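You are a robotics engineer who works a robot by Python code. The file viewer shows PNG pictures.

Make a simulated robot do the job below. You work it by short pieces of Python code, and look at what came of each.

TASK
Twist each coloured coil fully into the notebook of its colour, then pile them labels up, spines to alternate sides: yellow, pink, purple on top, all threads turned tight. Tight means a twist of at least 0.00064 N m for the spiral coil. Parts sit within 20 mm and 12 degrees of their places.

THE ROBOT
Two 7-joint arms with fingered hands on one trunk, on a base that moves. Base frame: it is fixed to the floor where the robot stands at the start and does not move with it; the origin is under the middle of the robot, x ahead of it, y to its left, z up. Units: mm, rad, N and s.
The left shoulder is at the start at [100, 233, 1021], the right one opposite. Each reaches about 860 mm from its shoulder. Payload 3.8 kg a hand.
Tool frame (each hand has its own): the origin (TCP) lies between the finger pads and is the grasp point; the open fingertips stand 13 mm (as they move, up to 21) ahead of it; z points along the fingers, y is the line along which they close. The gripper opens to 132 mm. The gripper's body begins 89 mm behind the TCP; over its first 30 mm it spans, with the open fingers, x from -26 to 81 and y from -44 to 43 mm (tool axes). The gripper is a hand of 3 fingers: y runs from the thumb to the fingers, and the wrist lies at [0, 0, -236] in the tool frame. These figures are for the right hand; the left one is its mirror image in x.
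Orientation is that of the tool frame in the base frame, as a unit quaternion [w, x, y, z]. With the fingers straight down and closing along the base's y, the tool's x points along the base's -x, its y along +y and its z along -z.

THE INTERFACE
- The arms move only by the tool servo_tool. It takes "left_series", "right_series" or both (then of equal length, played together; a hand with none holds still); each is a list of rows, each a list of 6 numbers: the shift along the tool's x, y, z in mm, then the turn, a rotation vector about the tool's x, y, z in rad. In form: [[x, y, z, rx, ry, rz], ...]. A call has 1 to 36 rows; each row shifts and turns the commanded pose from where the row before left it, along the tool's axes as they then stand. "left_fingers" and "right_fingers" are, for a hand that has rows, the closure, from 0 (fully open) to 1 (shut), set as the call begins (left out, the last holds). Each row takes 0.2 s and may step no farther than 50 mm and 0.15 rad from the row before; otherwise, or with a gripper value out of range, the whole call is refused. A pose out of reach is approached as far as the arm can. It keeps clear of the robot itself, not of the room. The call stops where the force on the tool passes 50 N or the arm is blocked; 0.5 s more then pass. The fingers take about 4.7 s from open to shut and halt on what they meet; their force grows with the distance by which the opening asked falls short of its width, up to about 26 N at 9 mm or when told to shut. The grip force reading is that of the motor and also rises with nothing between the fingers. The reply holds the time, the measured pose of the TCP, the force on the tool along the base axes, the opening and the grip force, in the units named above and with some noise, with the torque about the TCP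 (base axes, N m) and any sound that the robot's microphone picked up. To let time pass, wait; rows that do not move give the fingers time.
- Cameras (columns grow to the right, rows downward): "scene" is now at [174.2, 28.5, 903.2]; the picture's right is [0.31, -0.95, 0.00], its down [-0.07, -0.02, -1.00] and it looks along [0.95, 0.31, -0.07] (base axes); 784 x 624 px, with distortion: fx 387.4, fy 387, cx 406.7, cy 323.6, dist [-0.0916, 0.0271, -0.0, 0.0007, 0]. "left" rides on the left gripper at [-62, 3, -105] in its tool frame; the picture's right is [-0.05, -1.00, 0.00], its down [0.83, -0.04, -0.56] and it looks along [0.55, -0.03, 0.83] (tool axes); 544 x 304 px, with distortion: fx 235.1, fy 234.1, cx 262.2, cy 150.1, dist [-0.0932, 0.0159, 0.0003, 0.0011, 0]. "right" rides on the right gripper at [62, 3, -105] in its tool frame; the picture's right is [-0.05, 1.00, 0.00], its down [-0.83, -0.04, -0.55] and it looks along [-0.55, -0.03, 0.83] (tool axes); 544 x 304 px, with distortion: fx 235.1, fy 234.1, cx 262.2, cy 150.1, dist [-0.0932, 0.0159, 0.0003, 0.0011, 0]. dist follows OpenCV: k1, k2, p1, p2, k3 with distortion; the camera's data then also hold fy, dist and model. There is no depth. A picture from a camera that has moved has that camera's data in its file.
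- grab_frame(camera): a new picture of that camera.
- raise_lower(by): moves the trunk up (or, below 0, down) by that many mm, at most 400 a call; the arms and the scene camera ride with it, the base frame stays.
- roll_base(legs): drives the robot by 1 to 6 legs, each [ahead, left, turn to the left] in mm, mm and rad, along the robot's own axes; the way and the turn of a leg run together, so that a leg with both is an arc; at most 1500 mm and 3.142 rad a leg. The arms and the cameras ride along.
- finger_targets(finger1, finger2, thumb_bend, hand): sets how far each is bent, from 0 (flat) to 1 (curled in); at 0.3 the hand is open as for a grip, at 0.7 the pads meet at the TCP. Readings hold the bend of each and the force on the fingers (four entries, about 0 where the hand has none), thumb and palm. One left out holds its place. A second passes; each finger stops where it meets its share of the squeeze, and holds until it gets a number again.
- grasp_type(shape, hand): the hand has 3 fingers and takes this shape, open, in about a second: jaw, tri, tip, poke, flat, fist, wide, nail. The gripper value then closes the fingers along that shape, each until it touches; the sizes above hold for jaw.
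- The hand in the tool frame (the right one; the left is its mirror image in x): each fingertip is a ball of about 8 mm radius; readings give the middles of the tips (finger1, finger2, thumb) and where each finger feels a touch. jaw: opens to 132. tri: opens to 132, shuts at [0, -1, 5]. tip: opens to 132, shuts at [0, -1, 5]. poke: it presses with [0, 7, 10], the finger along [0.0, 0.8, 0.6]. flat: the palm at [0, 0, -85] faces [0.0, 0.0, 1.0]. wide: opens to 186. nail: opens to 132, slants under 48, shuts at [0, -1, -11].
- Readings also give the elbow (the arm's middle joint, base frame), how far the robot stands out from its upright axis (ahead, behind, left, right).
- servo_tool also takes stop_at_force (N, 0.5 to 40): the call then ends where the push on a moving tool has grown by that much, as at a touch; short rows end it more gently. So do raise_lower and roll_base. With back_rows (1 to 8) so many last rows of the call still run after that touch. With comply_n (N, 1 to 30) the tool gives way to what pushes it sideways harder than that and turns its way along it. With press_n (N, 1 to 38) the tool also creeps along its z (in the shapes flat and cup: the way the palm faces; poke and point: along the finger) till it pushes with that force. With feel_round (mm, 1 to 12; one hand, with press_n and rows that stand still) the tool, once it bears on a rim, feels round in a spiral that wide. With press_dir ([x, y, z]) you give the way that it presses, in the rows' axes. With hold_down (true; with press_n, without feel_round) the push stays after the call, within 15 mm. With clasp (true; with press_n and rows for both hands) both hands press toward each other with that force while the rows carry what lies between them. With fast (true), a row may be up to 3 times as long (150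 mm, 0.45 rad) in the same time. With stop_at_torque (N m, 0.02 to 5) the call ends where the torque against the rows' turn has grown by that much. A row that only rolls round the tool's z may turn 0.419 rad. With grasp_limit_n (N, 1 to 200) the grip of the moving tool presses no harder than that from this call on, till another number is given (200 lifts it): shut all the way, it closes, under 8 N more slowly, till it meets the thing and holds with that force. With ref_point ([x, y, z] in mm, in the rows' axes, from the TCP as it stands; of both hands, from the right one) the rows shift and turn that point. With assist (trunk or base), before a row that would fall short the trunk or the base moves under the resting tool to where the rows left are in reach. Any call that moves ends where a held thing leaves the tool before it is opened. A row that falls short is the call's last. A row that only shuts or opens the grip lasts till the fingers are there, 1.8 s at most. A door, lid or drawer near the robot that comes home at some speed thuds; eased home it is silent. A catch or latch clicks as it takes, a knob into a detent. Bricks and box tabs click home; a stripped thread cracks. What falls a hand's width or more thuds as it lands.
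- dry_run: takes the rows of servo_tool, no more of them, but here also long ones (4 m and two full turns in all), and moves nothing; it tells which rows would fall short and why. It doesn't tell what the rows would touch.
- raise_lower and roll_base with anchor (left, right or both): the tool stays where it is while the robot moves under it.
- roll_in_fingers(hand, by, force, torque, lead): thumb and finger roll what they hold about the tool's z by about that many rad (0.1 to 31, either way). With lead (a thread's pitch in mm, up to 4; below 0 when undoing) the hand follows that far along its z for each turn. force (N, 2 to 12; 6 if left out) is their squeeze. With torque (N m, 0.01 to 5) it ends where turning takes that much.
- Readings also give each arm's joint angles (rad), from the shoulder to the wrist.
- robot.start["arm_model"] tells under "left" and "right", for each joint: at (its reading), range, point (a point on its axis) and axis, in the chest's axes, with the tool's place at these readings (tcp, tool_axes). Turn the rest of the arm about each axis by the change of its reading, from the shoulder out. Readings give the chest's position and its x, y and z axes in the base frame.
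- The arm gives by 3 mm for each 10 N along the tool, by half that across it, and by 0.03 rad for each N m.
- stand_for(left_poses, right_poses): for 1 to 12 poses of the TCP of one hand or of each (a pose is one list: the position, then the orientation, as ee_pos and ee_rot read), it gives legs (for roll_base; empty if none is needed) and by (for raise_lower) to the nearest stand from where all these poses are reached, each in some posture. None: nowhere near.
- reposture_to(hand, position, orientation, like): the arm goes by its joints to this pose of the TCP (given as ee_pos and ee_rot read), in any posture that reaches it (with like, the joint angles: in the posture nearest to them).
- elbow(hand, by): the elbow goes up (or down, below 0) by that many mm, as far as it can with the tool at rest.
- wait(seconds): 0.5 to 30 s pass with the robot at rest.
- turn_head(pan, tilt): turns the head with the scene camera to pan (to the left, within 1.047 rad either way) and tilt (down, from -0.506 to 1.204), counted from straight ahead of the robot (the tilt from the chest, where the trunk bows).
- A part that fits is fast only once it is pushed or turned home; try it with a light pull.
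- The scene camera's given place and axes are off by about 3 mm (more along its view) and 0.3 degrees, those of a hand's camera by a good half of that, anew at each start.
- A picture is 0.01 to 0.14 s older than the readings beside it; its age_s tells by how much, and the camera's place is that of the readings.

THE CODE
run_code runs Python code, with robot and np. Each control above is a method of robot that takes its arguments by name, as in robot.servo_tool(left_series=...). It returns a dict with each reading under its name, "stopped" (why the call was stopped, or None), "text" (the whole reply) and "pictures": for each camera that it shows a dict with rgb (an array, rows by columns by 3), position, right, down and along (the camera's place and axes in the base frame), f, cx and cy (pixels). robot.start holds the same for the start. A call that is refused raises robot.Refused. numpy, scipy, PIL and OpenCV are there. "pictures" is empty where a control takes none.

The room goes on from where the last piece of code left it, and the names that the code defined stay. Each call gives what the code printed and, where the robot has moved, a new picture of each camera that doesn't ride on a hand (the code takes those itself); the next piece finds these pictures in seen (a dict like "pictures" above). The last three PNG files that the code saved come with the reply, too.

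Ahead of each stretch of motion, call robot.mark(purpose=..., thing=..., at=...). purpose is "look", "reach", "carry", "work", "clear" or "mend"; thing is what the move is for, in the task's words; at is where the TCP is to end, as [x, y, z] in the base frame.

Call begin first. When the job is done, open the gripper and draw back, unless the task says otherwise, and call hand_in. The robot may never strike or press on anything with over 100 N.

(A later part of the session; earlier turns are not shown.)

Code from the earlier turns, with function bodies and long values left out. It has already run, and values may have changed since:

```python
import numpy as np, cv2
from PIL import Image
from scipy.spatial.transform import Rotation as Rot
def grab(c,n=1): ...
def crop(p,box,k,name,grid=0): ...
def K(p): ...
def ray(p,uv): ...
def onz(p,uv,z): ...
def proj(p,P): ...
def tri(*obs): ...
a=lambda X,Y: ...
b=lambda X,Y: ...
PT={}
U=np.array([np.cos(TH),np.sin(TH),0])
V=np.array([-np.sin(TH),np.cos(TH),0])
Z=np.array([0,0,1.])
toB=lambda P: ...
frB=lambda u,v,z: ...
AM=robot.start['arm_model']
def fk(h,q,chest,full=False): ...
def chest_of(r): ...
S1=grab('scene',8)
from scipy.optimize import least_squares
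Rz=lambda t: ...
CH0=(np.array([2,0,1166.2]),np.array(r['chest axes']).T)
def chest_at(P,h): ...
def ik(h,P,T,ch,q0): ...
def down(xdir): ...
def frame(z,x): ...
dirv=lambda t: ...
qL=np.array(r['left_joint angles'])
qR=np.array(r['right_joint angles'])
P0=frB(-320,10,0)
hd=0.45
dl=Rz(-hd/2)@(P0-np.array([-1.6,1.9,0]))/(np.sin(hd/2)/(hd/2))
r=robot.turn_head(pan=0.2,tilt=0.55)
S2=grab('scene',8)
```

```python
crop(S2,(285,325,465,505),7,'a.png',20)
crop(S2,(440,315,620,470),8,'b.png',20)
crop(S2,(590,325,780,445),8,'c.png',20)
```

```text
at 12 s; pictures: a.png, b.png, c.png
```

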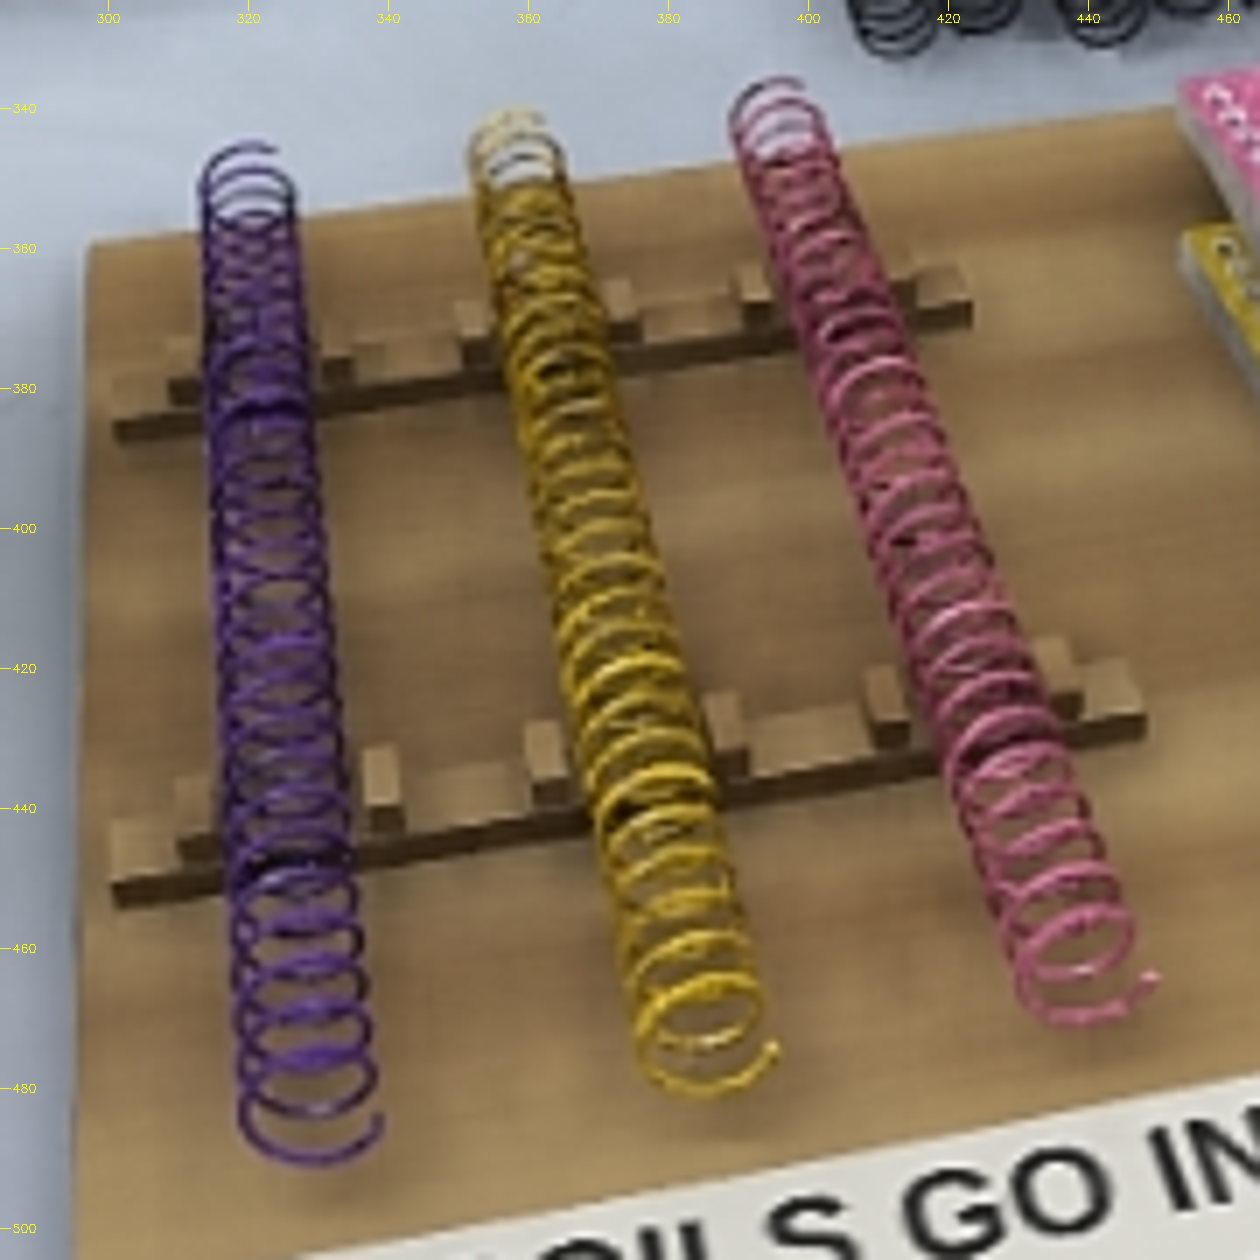

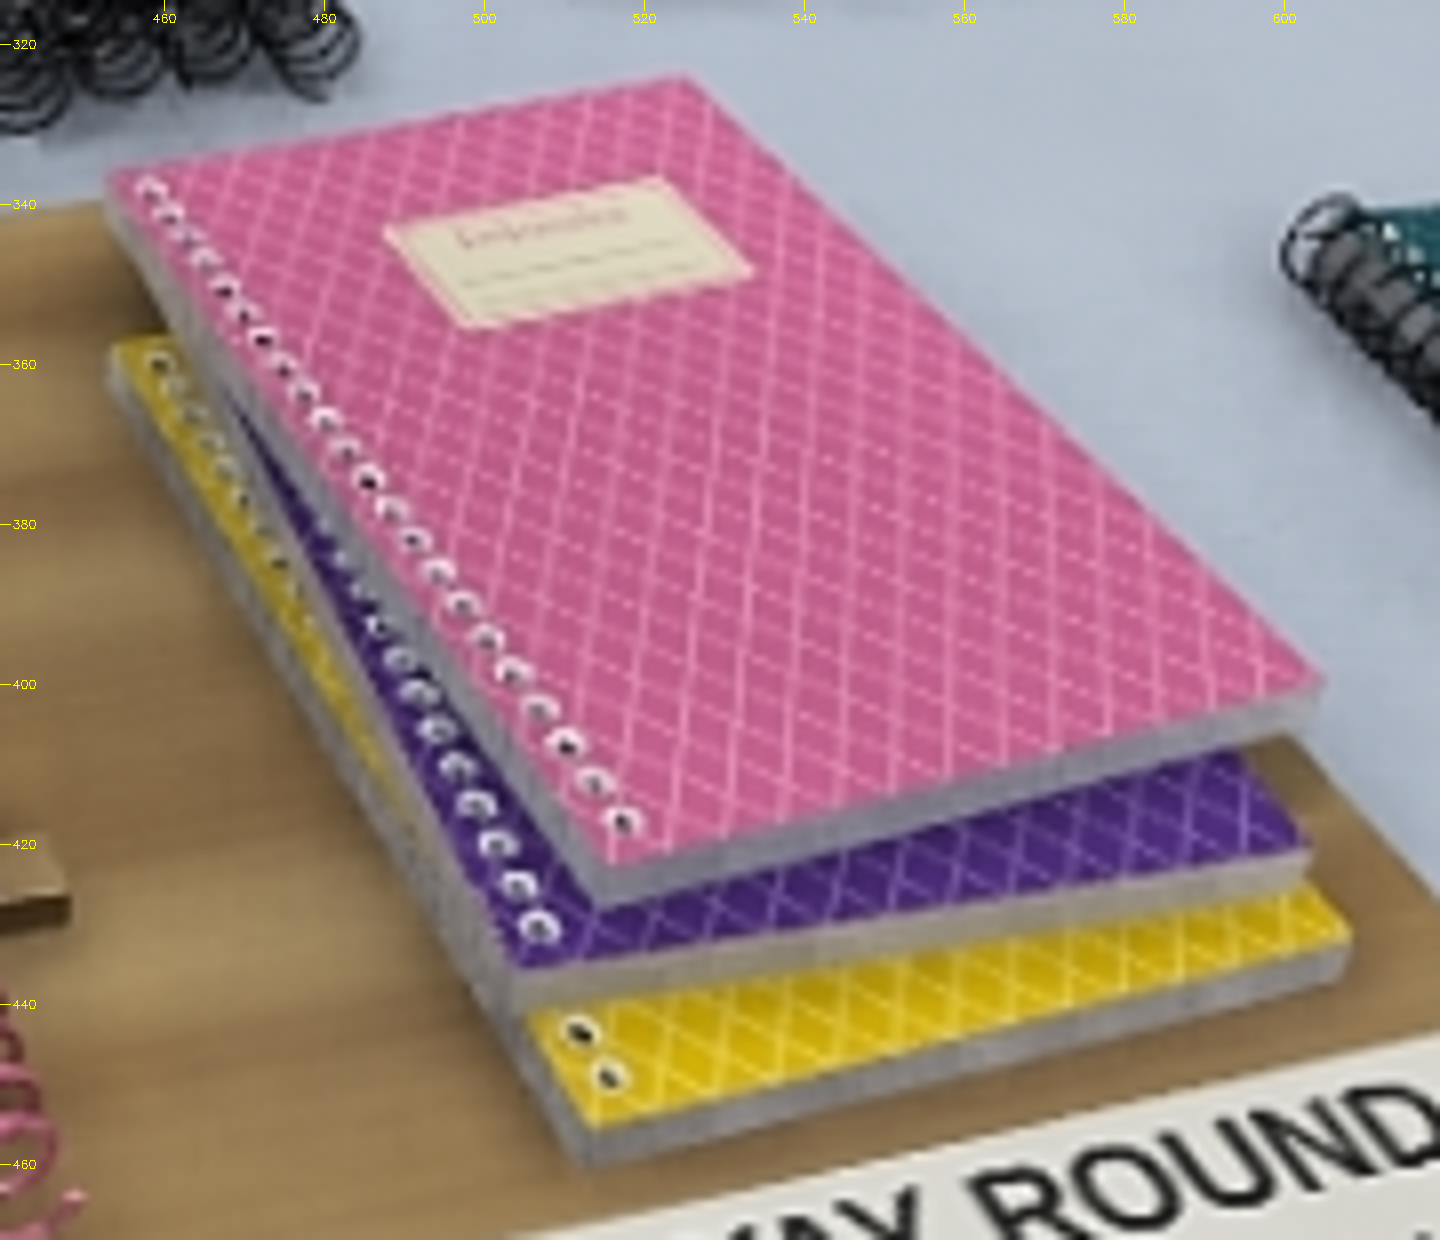

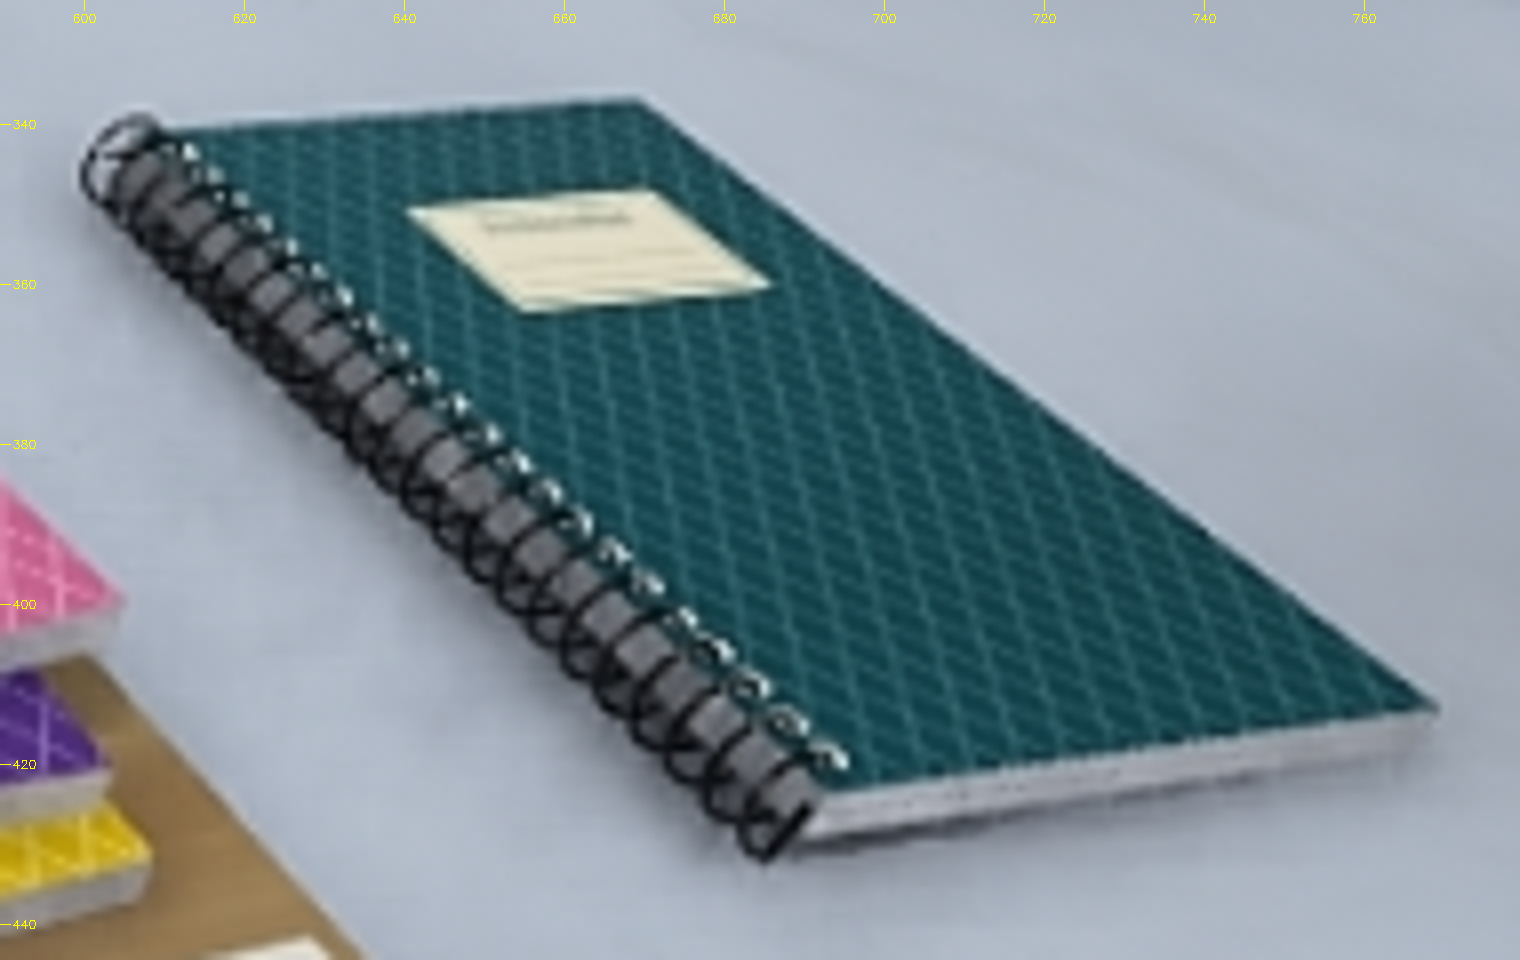

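```python
mk=lambda x0,y0,k:(lambda X,Y:(x0+X/k-.5,y0+Y/k-.5))
c1=mk(270,235,5);c2=mk(440,315,8);c3=mk(285,325,7)
prs={'pFL':((900,310),(612,866)),'pFR':((1130,221),(1326,680)),'pBR':((818,86),(685,74)),'pBL':((597,152),(107,172)),
'uFL':((879,352),(520,972)),'uFR':((1138,273),(1312,846)),'yFL':((921,395),(595,1129)),'yFR':((1162,301),(1353,935)),'yBL':((618,217),(112,343)),'yFLb':((921,417),(590,1168))}
for k,(u,v) in prs.items():
    X,e=tri((S1,c1(*u)),(S2,c2(*v)));PT[k]=X;print(k,X,toB(X),e)
for k,u,v in [('FL',(416,766),(296.3,564.5)),('FR',(1338,375),(664.5,478)),('BL',(47,330),c3(90,243))]:
    X,e=tri((S1,c1(*u)),(S2,v));print(k,X,toB(X),e)
for z in(786,788,790):
    c=[onz(S2,c2(*prs[k][1]),z) for k in['pFL','pFR','pBR','pBL']]
    h0=onz(S2,c2(624,820),z);h1=onz(S2,c2(150,188),z)
    ex=(c[3]-c[0]);ex/=np.linalg.norm(ex);ey=np.cross(ex,Z)
    print(z,[round(np.linalg.norm(c[i]-c[(i+1)%4]),1) for i in range(4)],np.linalg.norm(h1-h0)/21,(h0-c[0])@ex,(h0-c[0])@ey,(h1-c[3])@ex,(h1-c[3])@ey)
for n,u,v in [('pu tail',(420,560),(312,1118)),('pu nose',(140,275),(248,185)),('ye tail',(578,498),(708,1047)),('ye nose',(277,238),(515,150)),('pi tail',(722,447),(1085,978)),('pi nose',(403,206),(778,118))]:
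    X,e=tri((S1,c1(*u)),(S2,c3(*v)));PT[n]=X;print(n,X,toB(X),e)
R2=grab('right',4);crop(R2,(0,0,544,304),3,'a.png',50)
```

```text
pFL [673.539  82.099 788.504] [  70.661 -189.682  788.504] [0.74, 0.74]
pFR [751.056  23.041 788.204] [  77.451 -286.896  788.204] [0.57, 0.57]
pBR [838.347 137.614 788.464] [ 221.138 -276.86   788.464] [0.28, 0.28]
pBL [762.424 197.042 787.871] [ 215.678 -180.598  787.871] [0.21, 0.21]
uFL [659.124  85.485 782.406] [  63.691 -176.617  782.406] [0.56, 0.56]
uFR [729.98  18.4  781.08] [  60.055 -274.125  781.08 ] [0.89, 0.89]
yFL [649.224  71.805 776.21 ] [  46.879 -178.209  776.21 ] [0.79, 0.79]
yFR [725.056  10.757 775.184] [  51.063 -275.47   775.184] [0.52, 0.52]
yBL [742.776 184.134 774.361] [ 193.013 -174.357  774.361] [0.57, 0.57]
yFLb [650.653  71.62  768.544] [  47.683 -179.405  768.544] [0.7, 0.7]
FL [483.902 154.98  766.032] [  0.257   0.889 766.032] [0.1, 0.1]
FR [705.286 -40.909 768.035] [  -0.8   -294.716  768.035] [0.5, 0.5]
BL [641.335 334.617 766.351] [239.118   1.17  766.351] [0.06, 0.06]
786 [np.float64(98.1), np.float64(145.8), np.float64(97.8), np.float64(146.3)] 6.410558059412427 5.86421042368389 4.905470632385746 -5.801492890103362 4.410506632743218
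788 [np.float64(97.3), np.float64(144.6), np.float64(97.0), np.float64(145.1)] 6.3595185844171045 5.81752085024692 4.866414337541906 -5.755302660086634 4.375391134074838
790 [np.float64(96.6), np.float64(143.5), np.float64(96.2), np.float64(144.0)] 6.308479109421786 5.77083127680995 4.827358042698068 -5.709112430069837 4.340275635406548
pu tail [536.495 173.343 780.938] [ 48.764 -26.504 780.938] [0.31, 0.31]
pu nose [655.258 308.417 781.222] [228.624 -26.581 781.222] [0.14, 0.14]
ye tail [569.133 144.482 781.883] [ 48.621 -70.072 781.883] [0.23, 0.23]
ye nose [687.057 278.253 782.395] [226.949 -70.379 782.395] [0.4, 0.4]
pi tail [602.75  116.321 780.55 ] [  49.651 -113.914  780.55 ] [0.56, 0.56]
pi nose [722.036 250.467 780.721] [ 229.159 -114.997  780.721] [0.34, 0.34]
at 12 s; pictures: a.png
```

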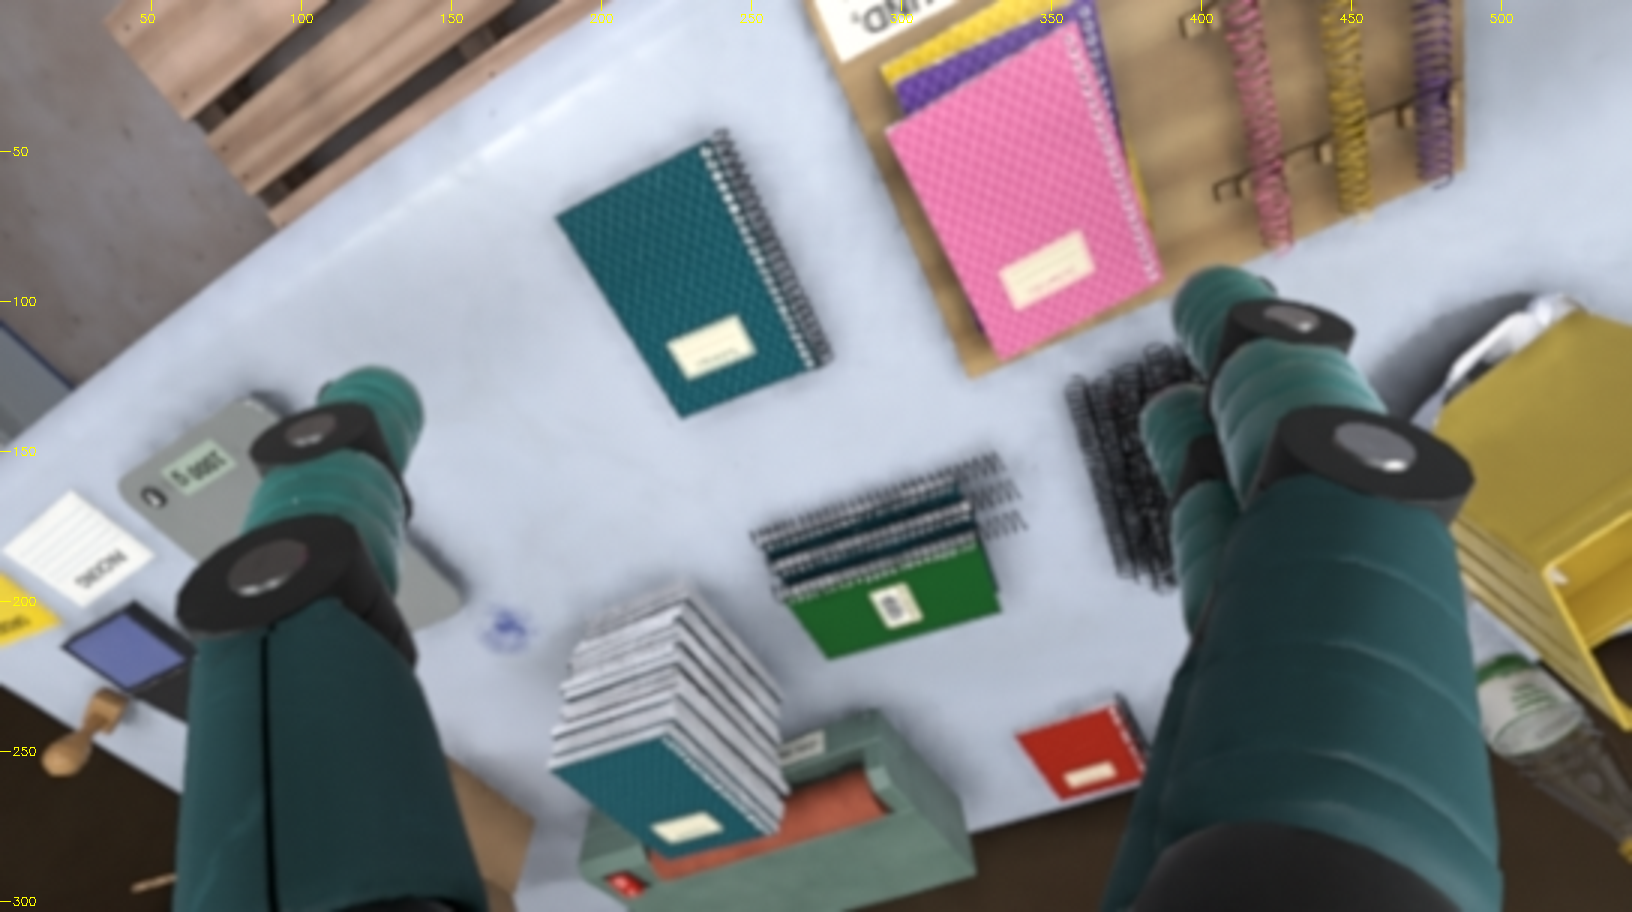

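```python
LAST={'r':r}
def q2R(q): return Rot.from_quat([q[1],q[2],q[3],q[0]]).as_matrix()
def R2q(R): x=Rot.from_matrix(R).as_quat();return [float(x[3]),float(x[0]),float(x[1]),float(x[2])]
def pose(h,r=None):
    r=r or LAST['r'];return np.array(r[h+'_ee_pos'],float),q2R(r[h+'_ee_rot'])
def rows_of(ps):
    return [[float(v) for v in np.r_[R0_.T@(P1-P0_),Rot.from_matrix(R0_.T@R1).as_rotvec()]] for (P0_,R0_),(P1,R1) in zip(ps[:-1],ps[1:])]
def ease(n):
    t=(np.arange(n)+.5)/n;v=np.minimum(1,np.minimum(t,1-t)/0.3);v=np.sin(v*np.pi/2);return np.r_[0,np.cumsum(v)/v.sum()]
def bez(pts,s):
    pts=[np.array(p,float) for p in pts]
    while len(pts)>1: pts=[(1-s)*p+s*q for p,q in zip(pts[:-1],pts[1:])]
    return pts[0]
def path(h,P,T=None,n=10,via=(),start=None,rot=(0,1)):
    P0_,T0=start or pose(h);T=T0 if T is None else T
    w=Rot.from_matrix(T0.T@T).as_rotvec()
    return [(bez([P0_,*via,P],s_),T0@Rot.from_rotvec(w*np.clip((s_-rot[0])/(rot[1]-rot[0]),0,1)).as_matrix()) for s_ in ease(n)]
def show(r,hs=('left','right')):
    print('t',r['clock'],'stopped',r['stopped'])
    for h in hs:
        print(' ',h,'P',r[h+'_ee_pos'],'q',r[h+'_ee_rot'],'F',r[h+'_wrist_force'],'M',r[h+'_moment'],'open',r[h+'_opening'],'grip',r[h+'_grip_force'],'ff',r[h+'_finger forces'],'\n      tips',r[h+'_fingertips'],'J',r[h+'_joint angles'])
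    for l in extra(r): print('  >>',l)
def extra(r):
    known=set(robot.start.keys())
    return [l for l in r['text'].split('\n') if l.split(':')[0] not in known and not l.startswith('stops so far')]
def servo(quiet=False,**k):
    r=robot.servo_tool(**k);LAST['r']=r
    if not quiet: show(r,[h for h in('left','right') if h+'_series' in k])
    return r
def mark(p,t,P): robot.mark(purpose=p,thing=t,at=[float(round(x,1)) for x in P])
clo=lambda w,full=132.:float(1-w/full)
Pc=(PT['pi tail']+PT['pi nose'])/2;print(Pc)
mark('reach','pink coil',Pc)
rows=rows_of(path('left',Pc+[0,0,45],down(-U),20,via=[Pc+[0,0,170]]))
print(robot.dry_run(left_series=rows)['text'])
r=servo(left_series=rows,left_fingers=clo(30))
print(r['pictures'].keys())
L3=grab('left',5);S3=grab('scene',6);r3=r
crop(L3,(0,0,544,304),3,'a.png',50);crop(S3,(320,200,520,480),4,'b.png',20)
```

```text
[662.393 183.394 780.635]
every row is in reach
left fingertips at the last pose, as now bent (base frame): [[615.0, 241.0, 821.0], [599.0, 223.0, 821.0], [719.0, 134.0, 822.0]]
t 16.0 stopped None
  left P [662.4, 181.3, 826.3] q [0.004, -0.411, 0.912, 0.001] F [0.2, -1.1, 0.0] M [0.0, 0.0, 0.01] open 30.7 grip 0.0 ff [0.0, 0.1, 0.0, 0.1, 0.0, 0.0] 
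      tips [[-11.8, 23.1, 4.4], [11.9, 23.0, 4.6], [-0.2, -24.6, 3.0]] J [1.648, 0.698, -1.574, 1.566, -1.599, 1.239, 0.072]
  >> left joints allow a turn about the tool's z of: [2.967, -2.967]
dict_keys([])
at 16 s; pictures: scene, a.png, b.png
```

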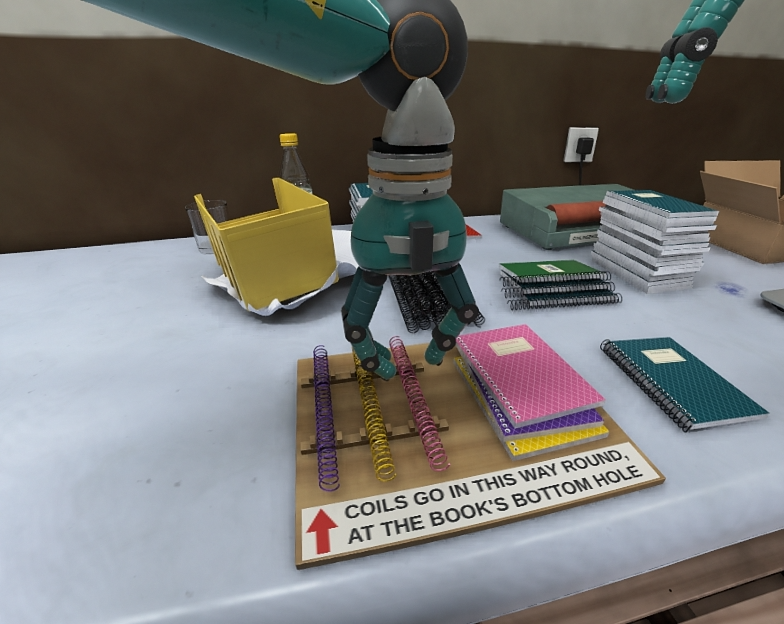

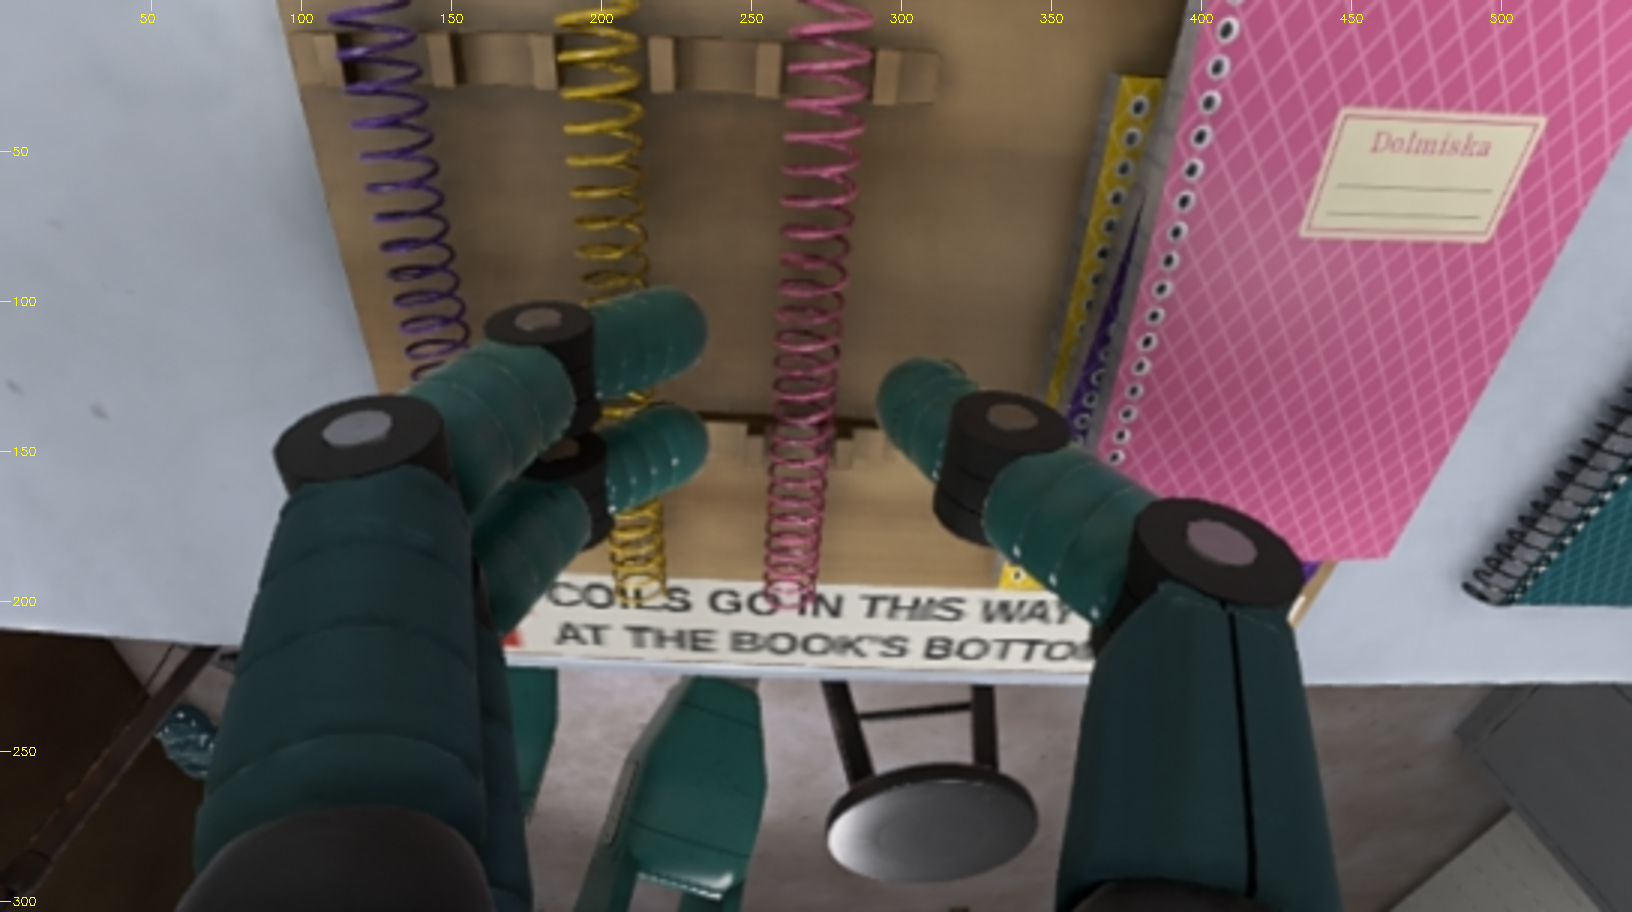

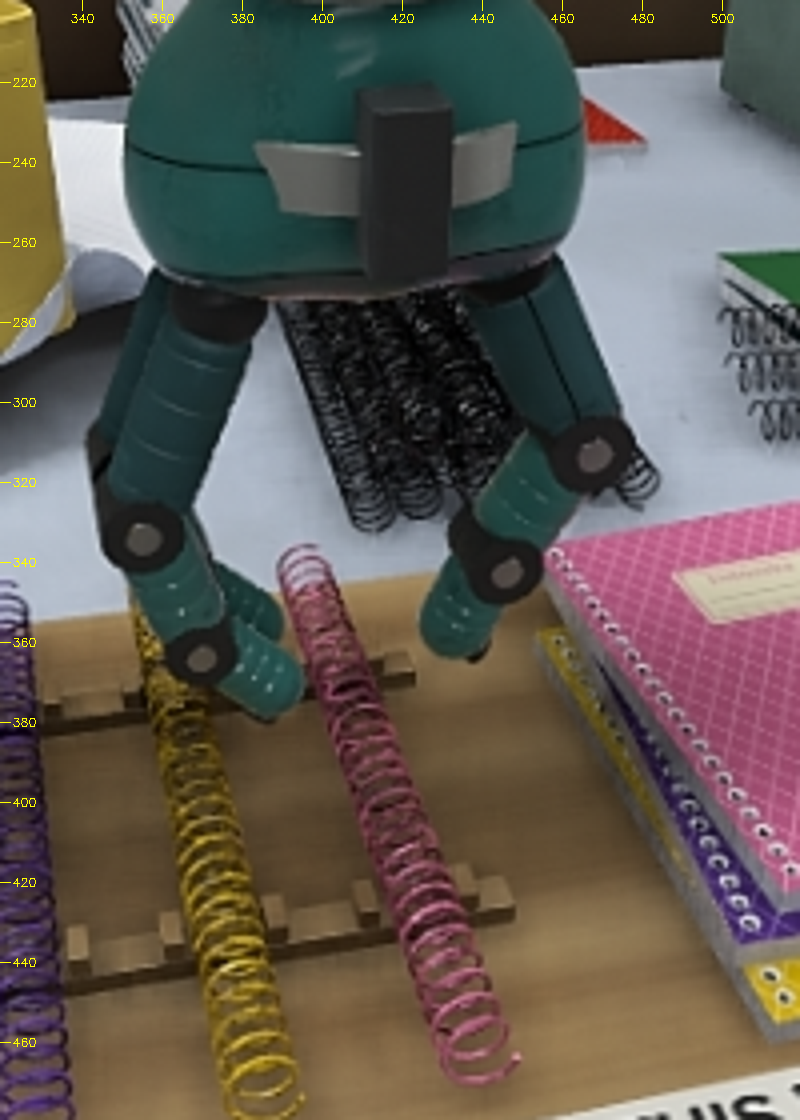

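```python
def tipsW(h,r):
    P,T=pose(h,r);return np.array(r[h+'_fingertips'])@T.T+P
def over(p,box,k,name,balls=(),pts=(),lines=(),rad=8):
    im=Image.fromarray(p['rgb']).crop(box);A=np.array(im.resize((im.width*k,im.height*k),Image.BICUBIC))
    f=lambda uv:tuple(int(round(v*16)) for v in((uv[0]-box[0]+.5)*k-.5,(uv[1]-box[1]+.5)*k-.5))
    for B in balls:
        d=B-p['position'];d/=np.linalg.norm(d);e1=np.cross(d,[.3,.2,1]);e1/=np.linalg.norm(e1);e2=np.cross(d,e1)
        for uv in proj(p,[B+rad*(np.cos(t)*e1+np.sin(t)*e2) for t in np.linspace(0,6.283,40)]): cv2.circle(A,f(uv),14,(255,0,0),-1,16,4)
    if len(pts):
        for uv in proj(p,pts): cv2.circle(A,f(uv),24,(0,255,0),-1,16,4)
    for L in lines:
        uv=proj(p,L)
        for i in range(len(uv)-1): cv2.line(A,f(uv[i]),f(uv[i+1]),(0,255,255),1,16,4)
    Image.fromarray(A).save(name)
tw=tipsW('left',r3);print(tw,L3['position'],S3['position'])
P,T=pose('left',r3);print(T.T@(L3['position']-P))
ax=[np.linspace(PT[c+' tail'],PT[c+' nose'],20) for c in('pi','ye','pu')]
bk=[PT[k] for k in('pFL','pFR','pBL','pBR','yFL','yBL')]
over(L3,(180,0,400,215),6,'a.png',balls=tw,lines=ax,pts=bk)
over(S3,(335,295,485,395),10,'b.png',balls=tw,lines=ax)
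```

```text
[[652.939 205.464 821.962]
 [637.317 187.644 821.57 ]
 [680.981 165.17  823.338]] [701.5 231.5 931.7] [ 422.5   17.8 1036.9]
[ -64.36     3.805 -104.887]
at 16 s; pictures: a.png, b.png
```

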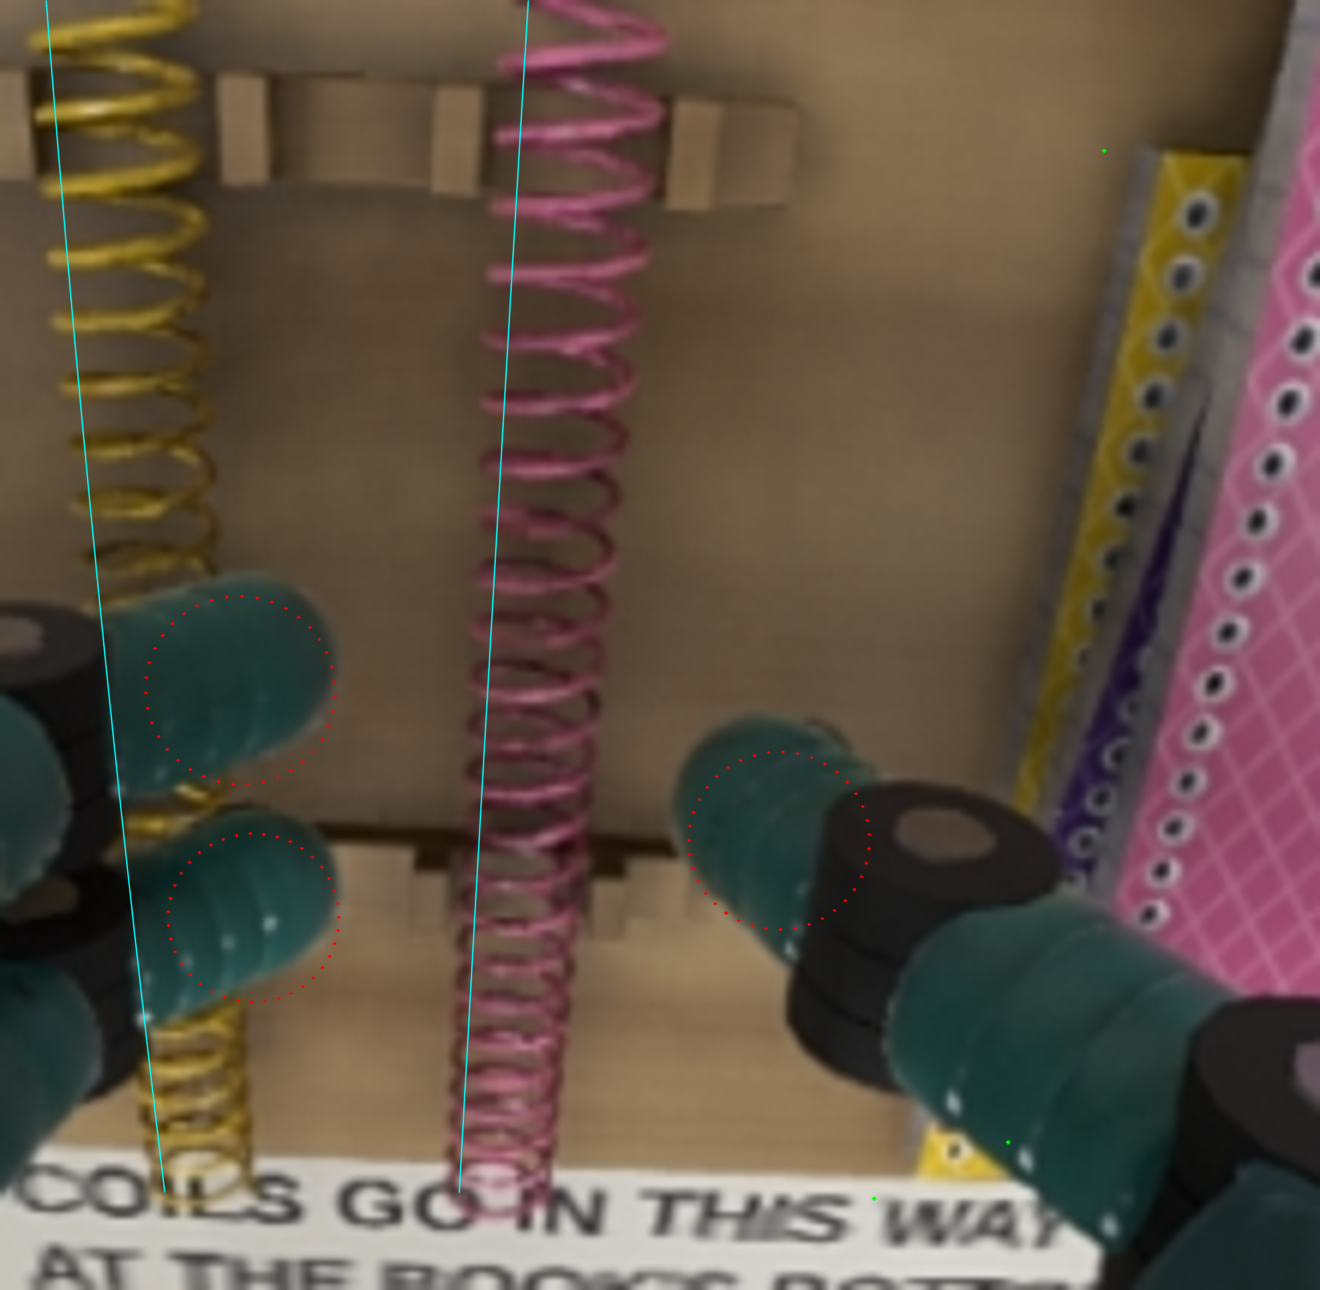

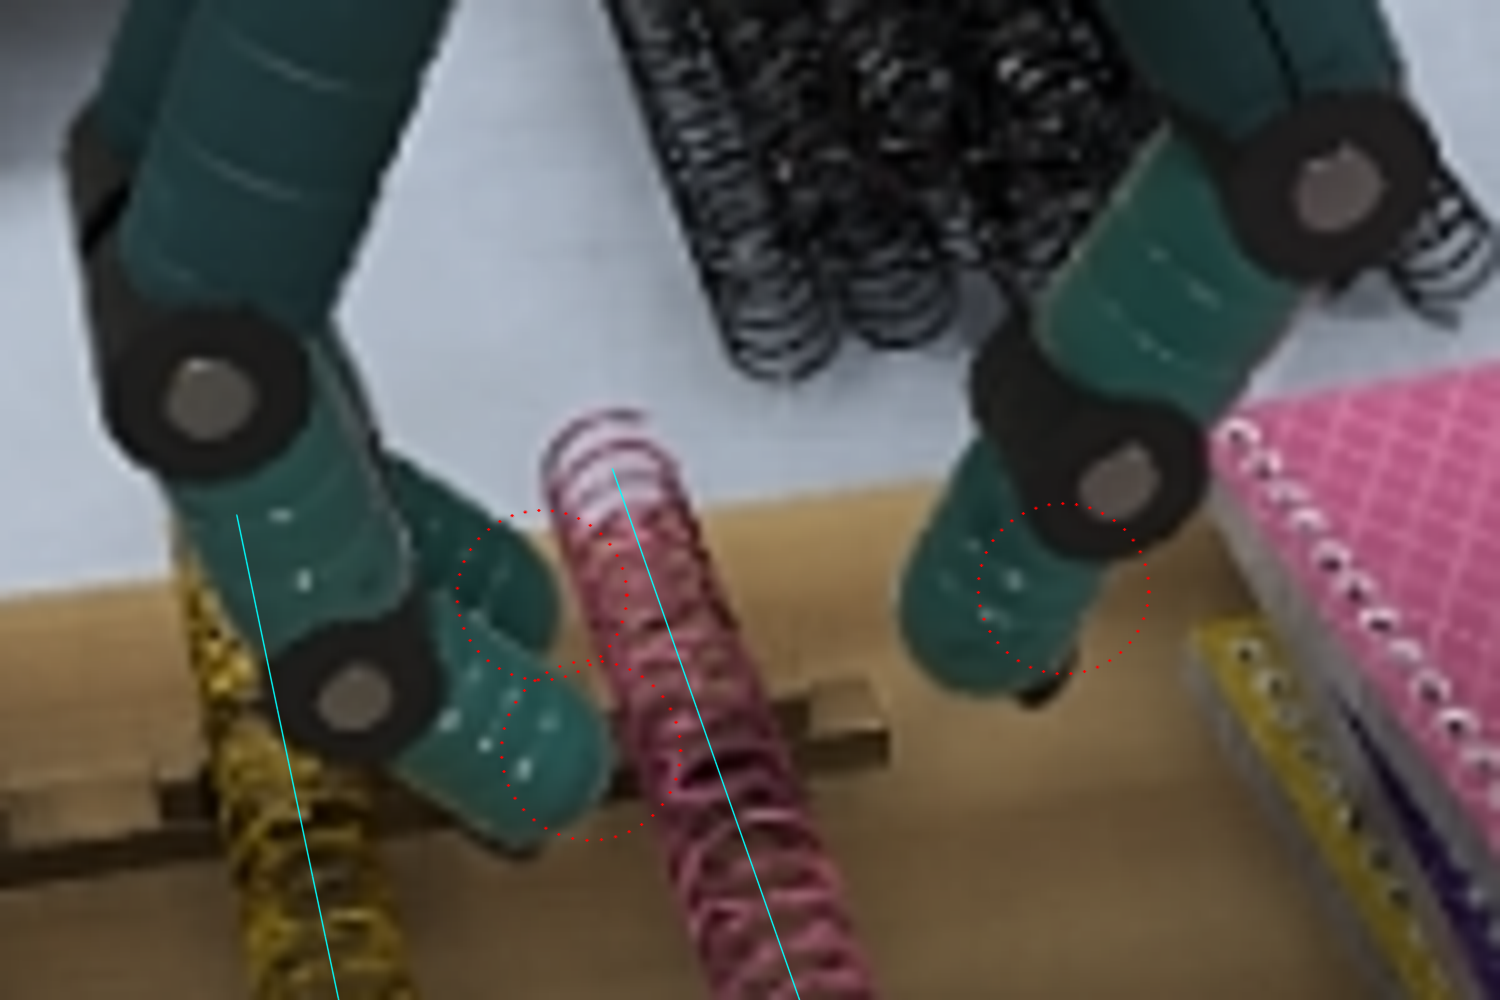

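```python
rR2=r3
R3=grab('right',5)
over(R3,(60,60,460,200),4,'a.png',balls=tipsW('right',r3))
crop(L3,(320,0,544,210),6,'b.png',20)
crop(R2,(270,0,500,140),7,'c.png',20)
P,T=pose('right',r3);print(T.T@(R3['position']-P))
```

```text
[  60.581    4.626 -104.637]
at 16 s; pictures: a.png, b.png, c.png
```

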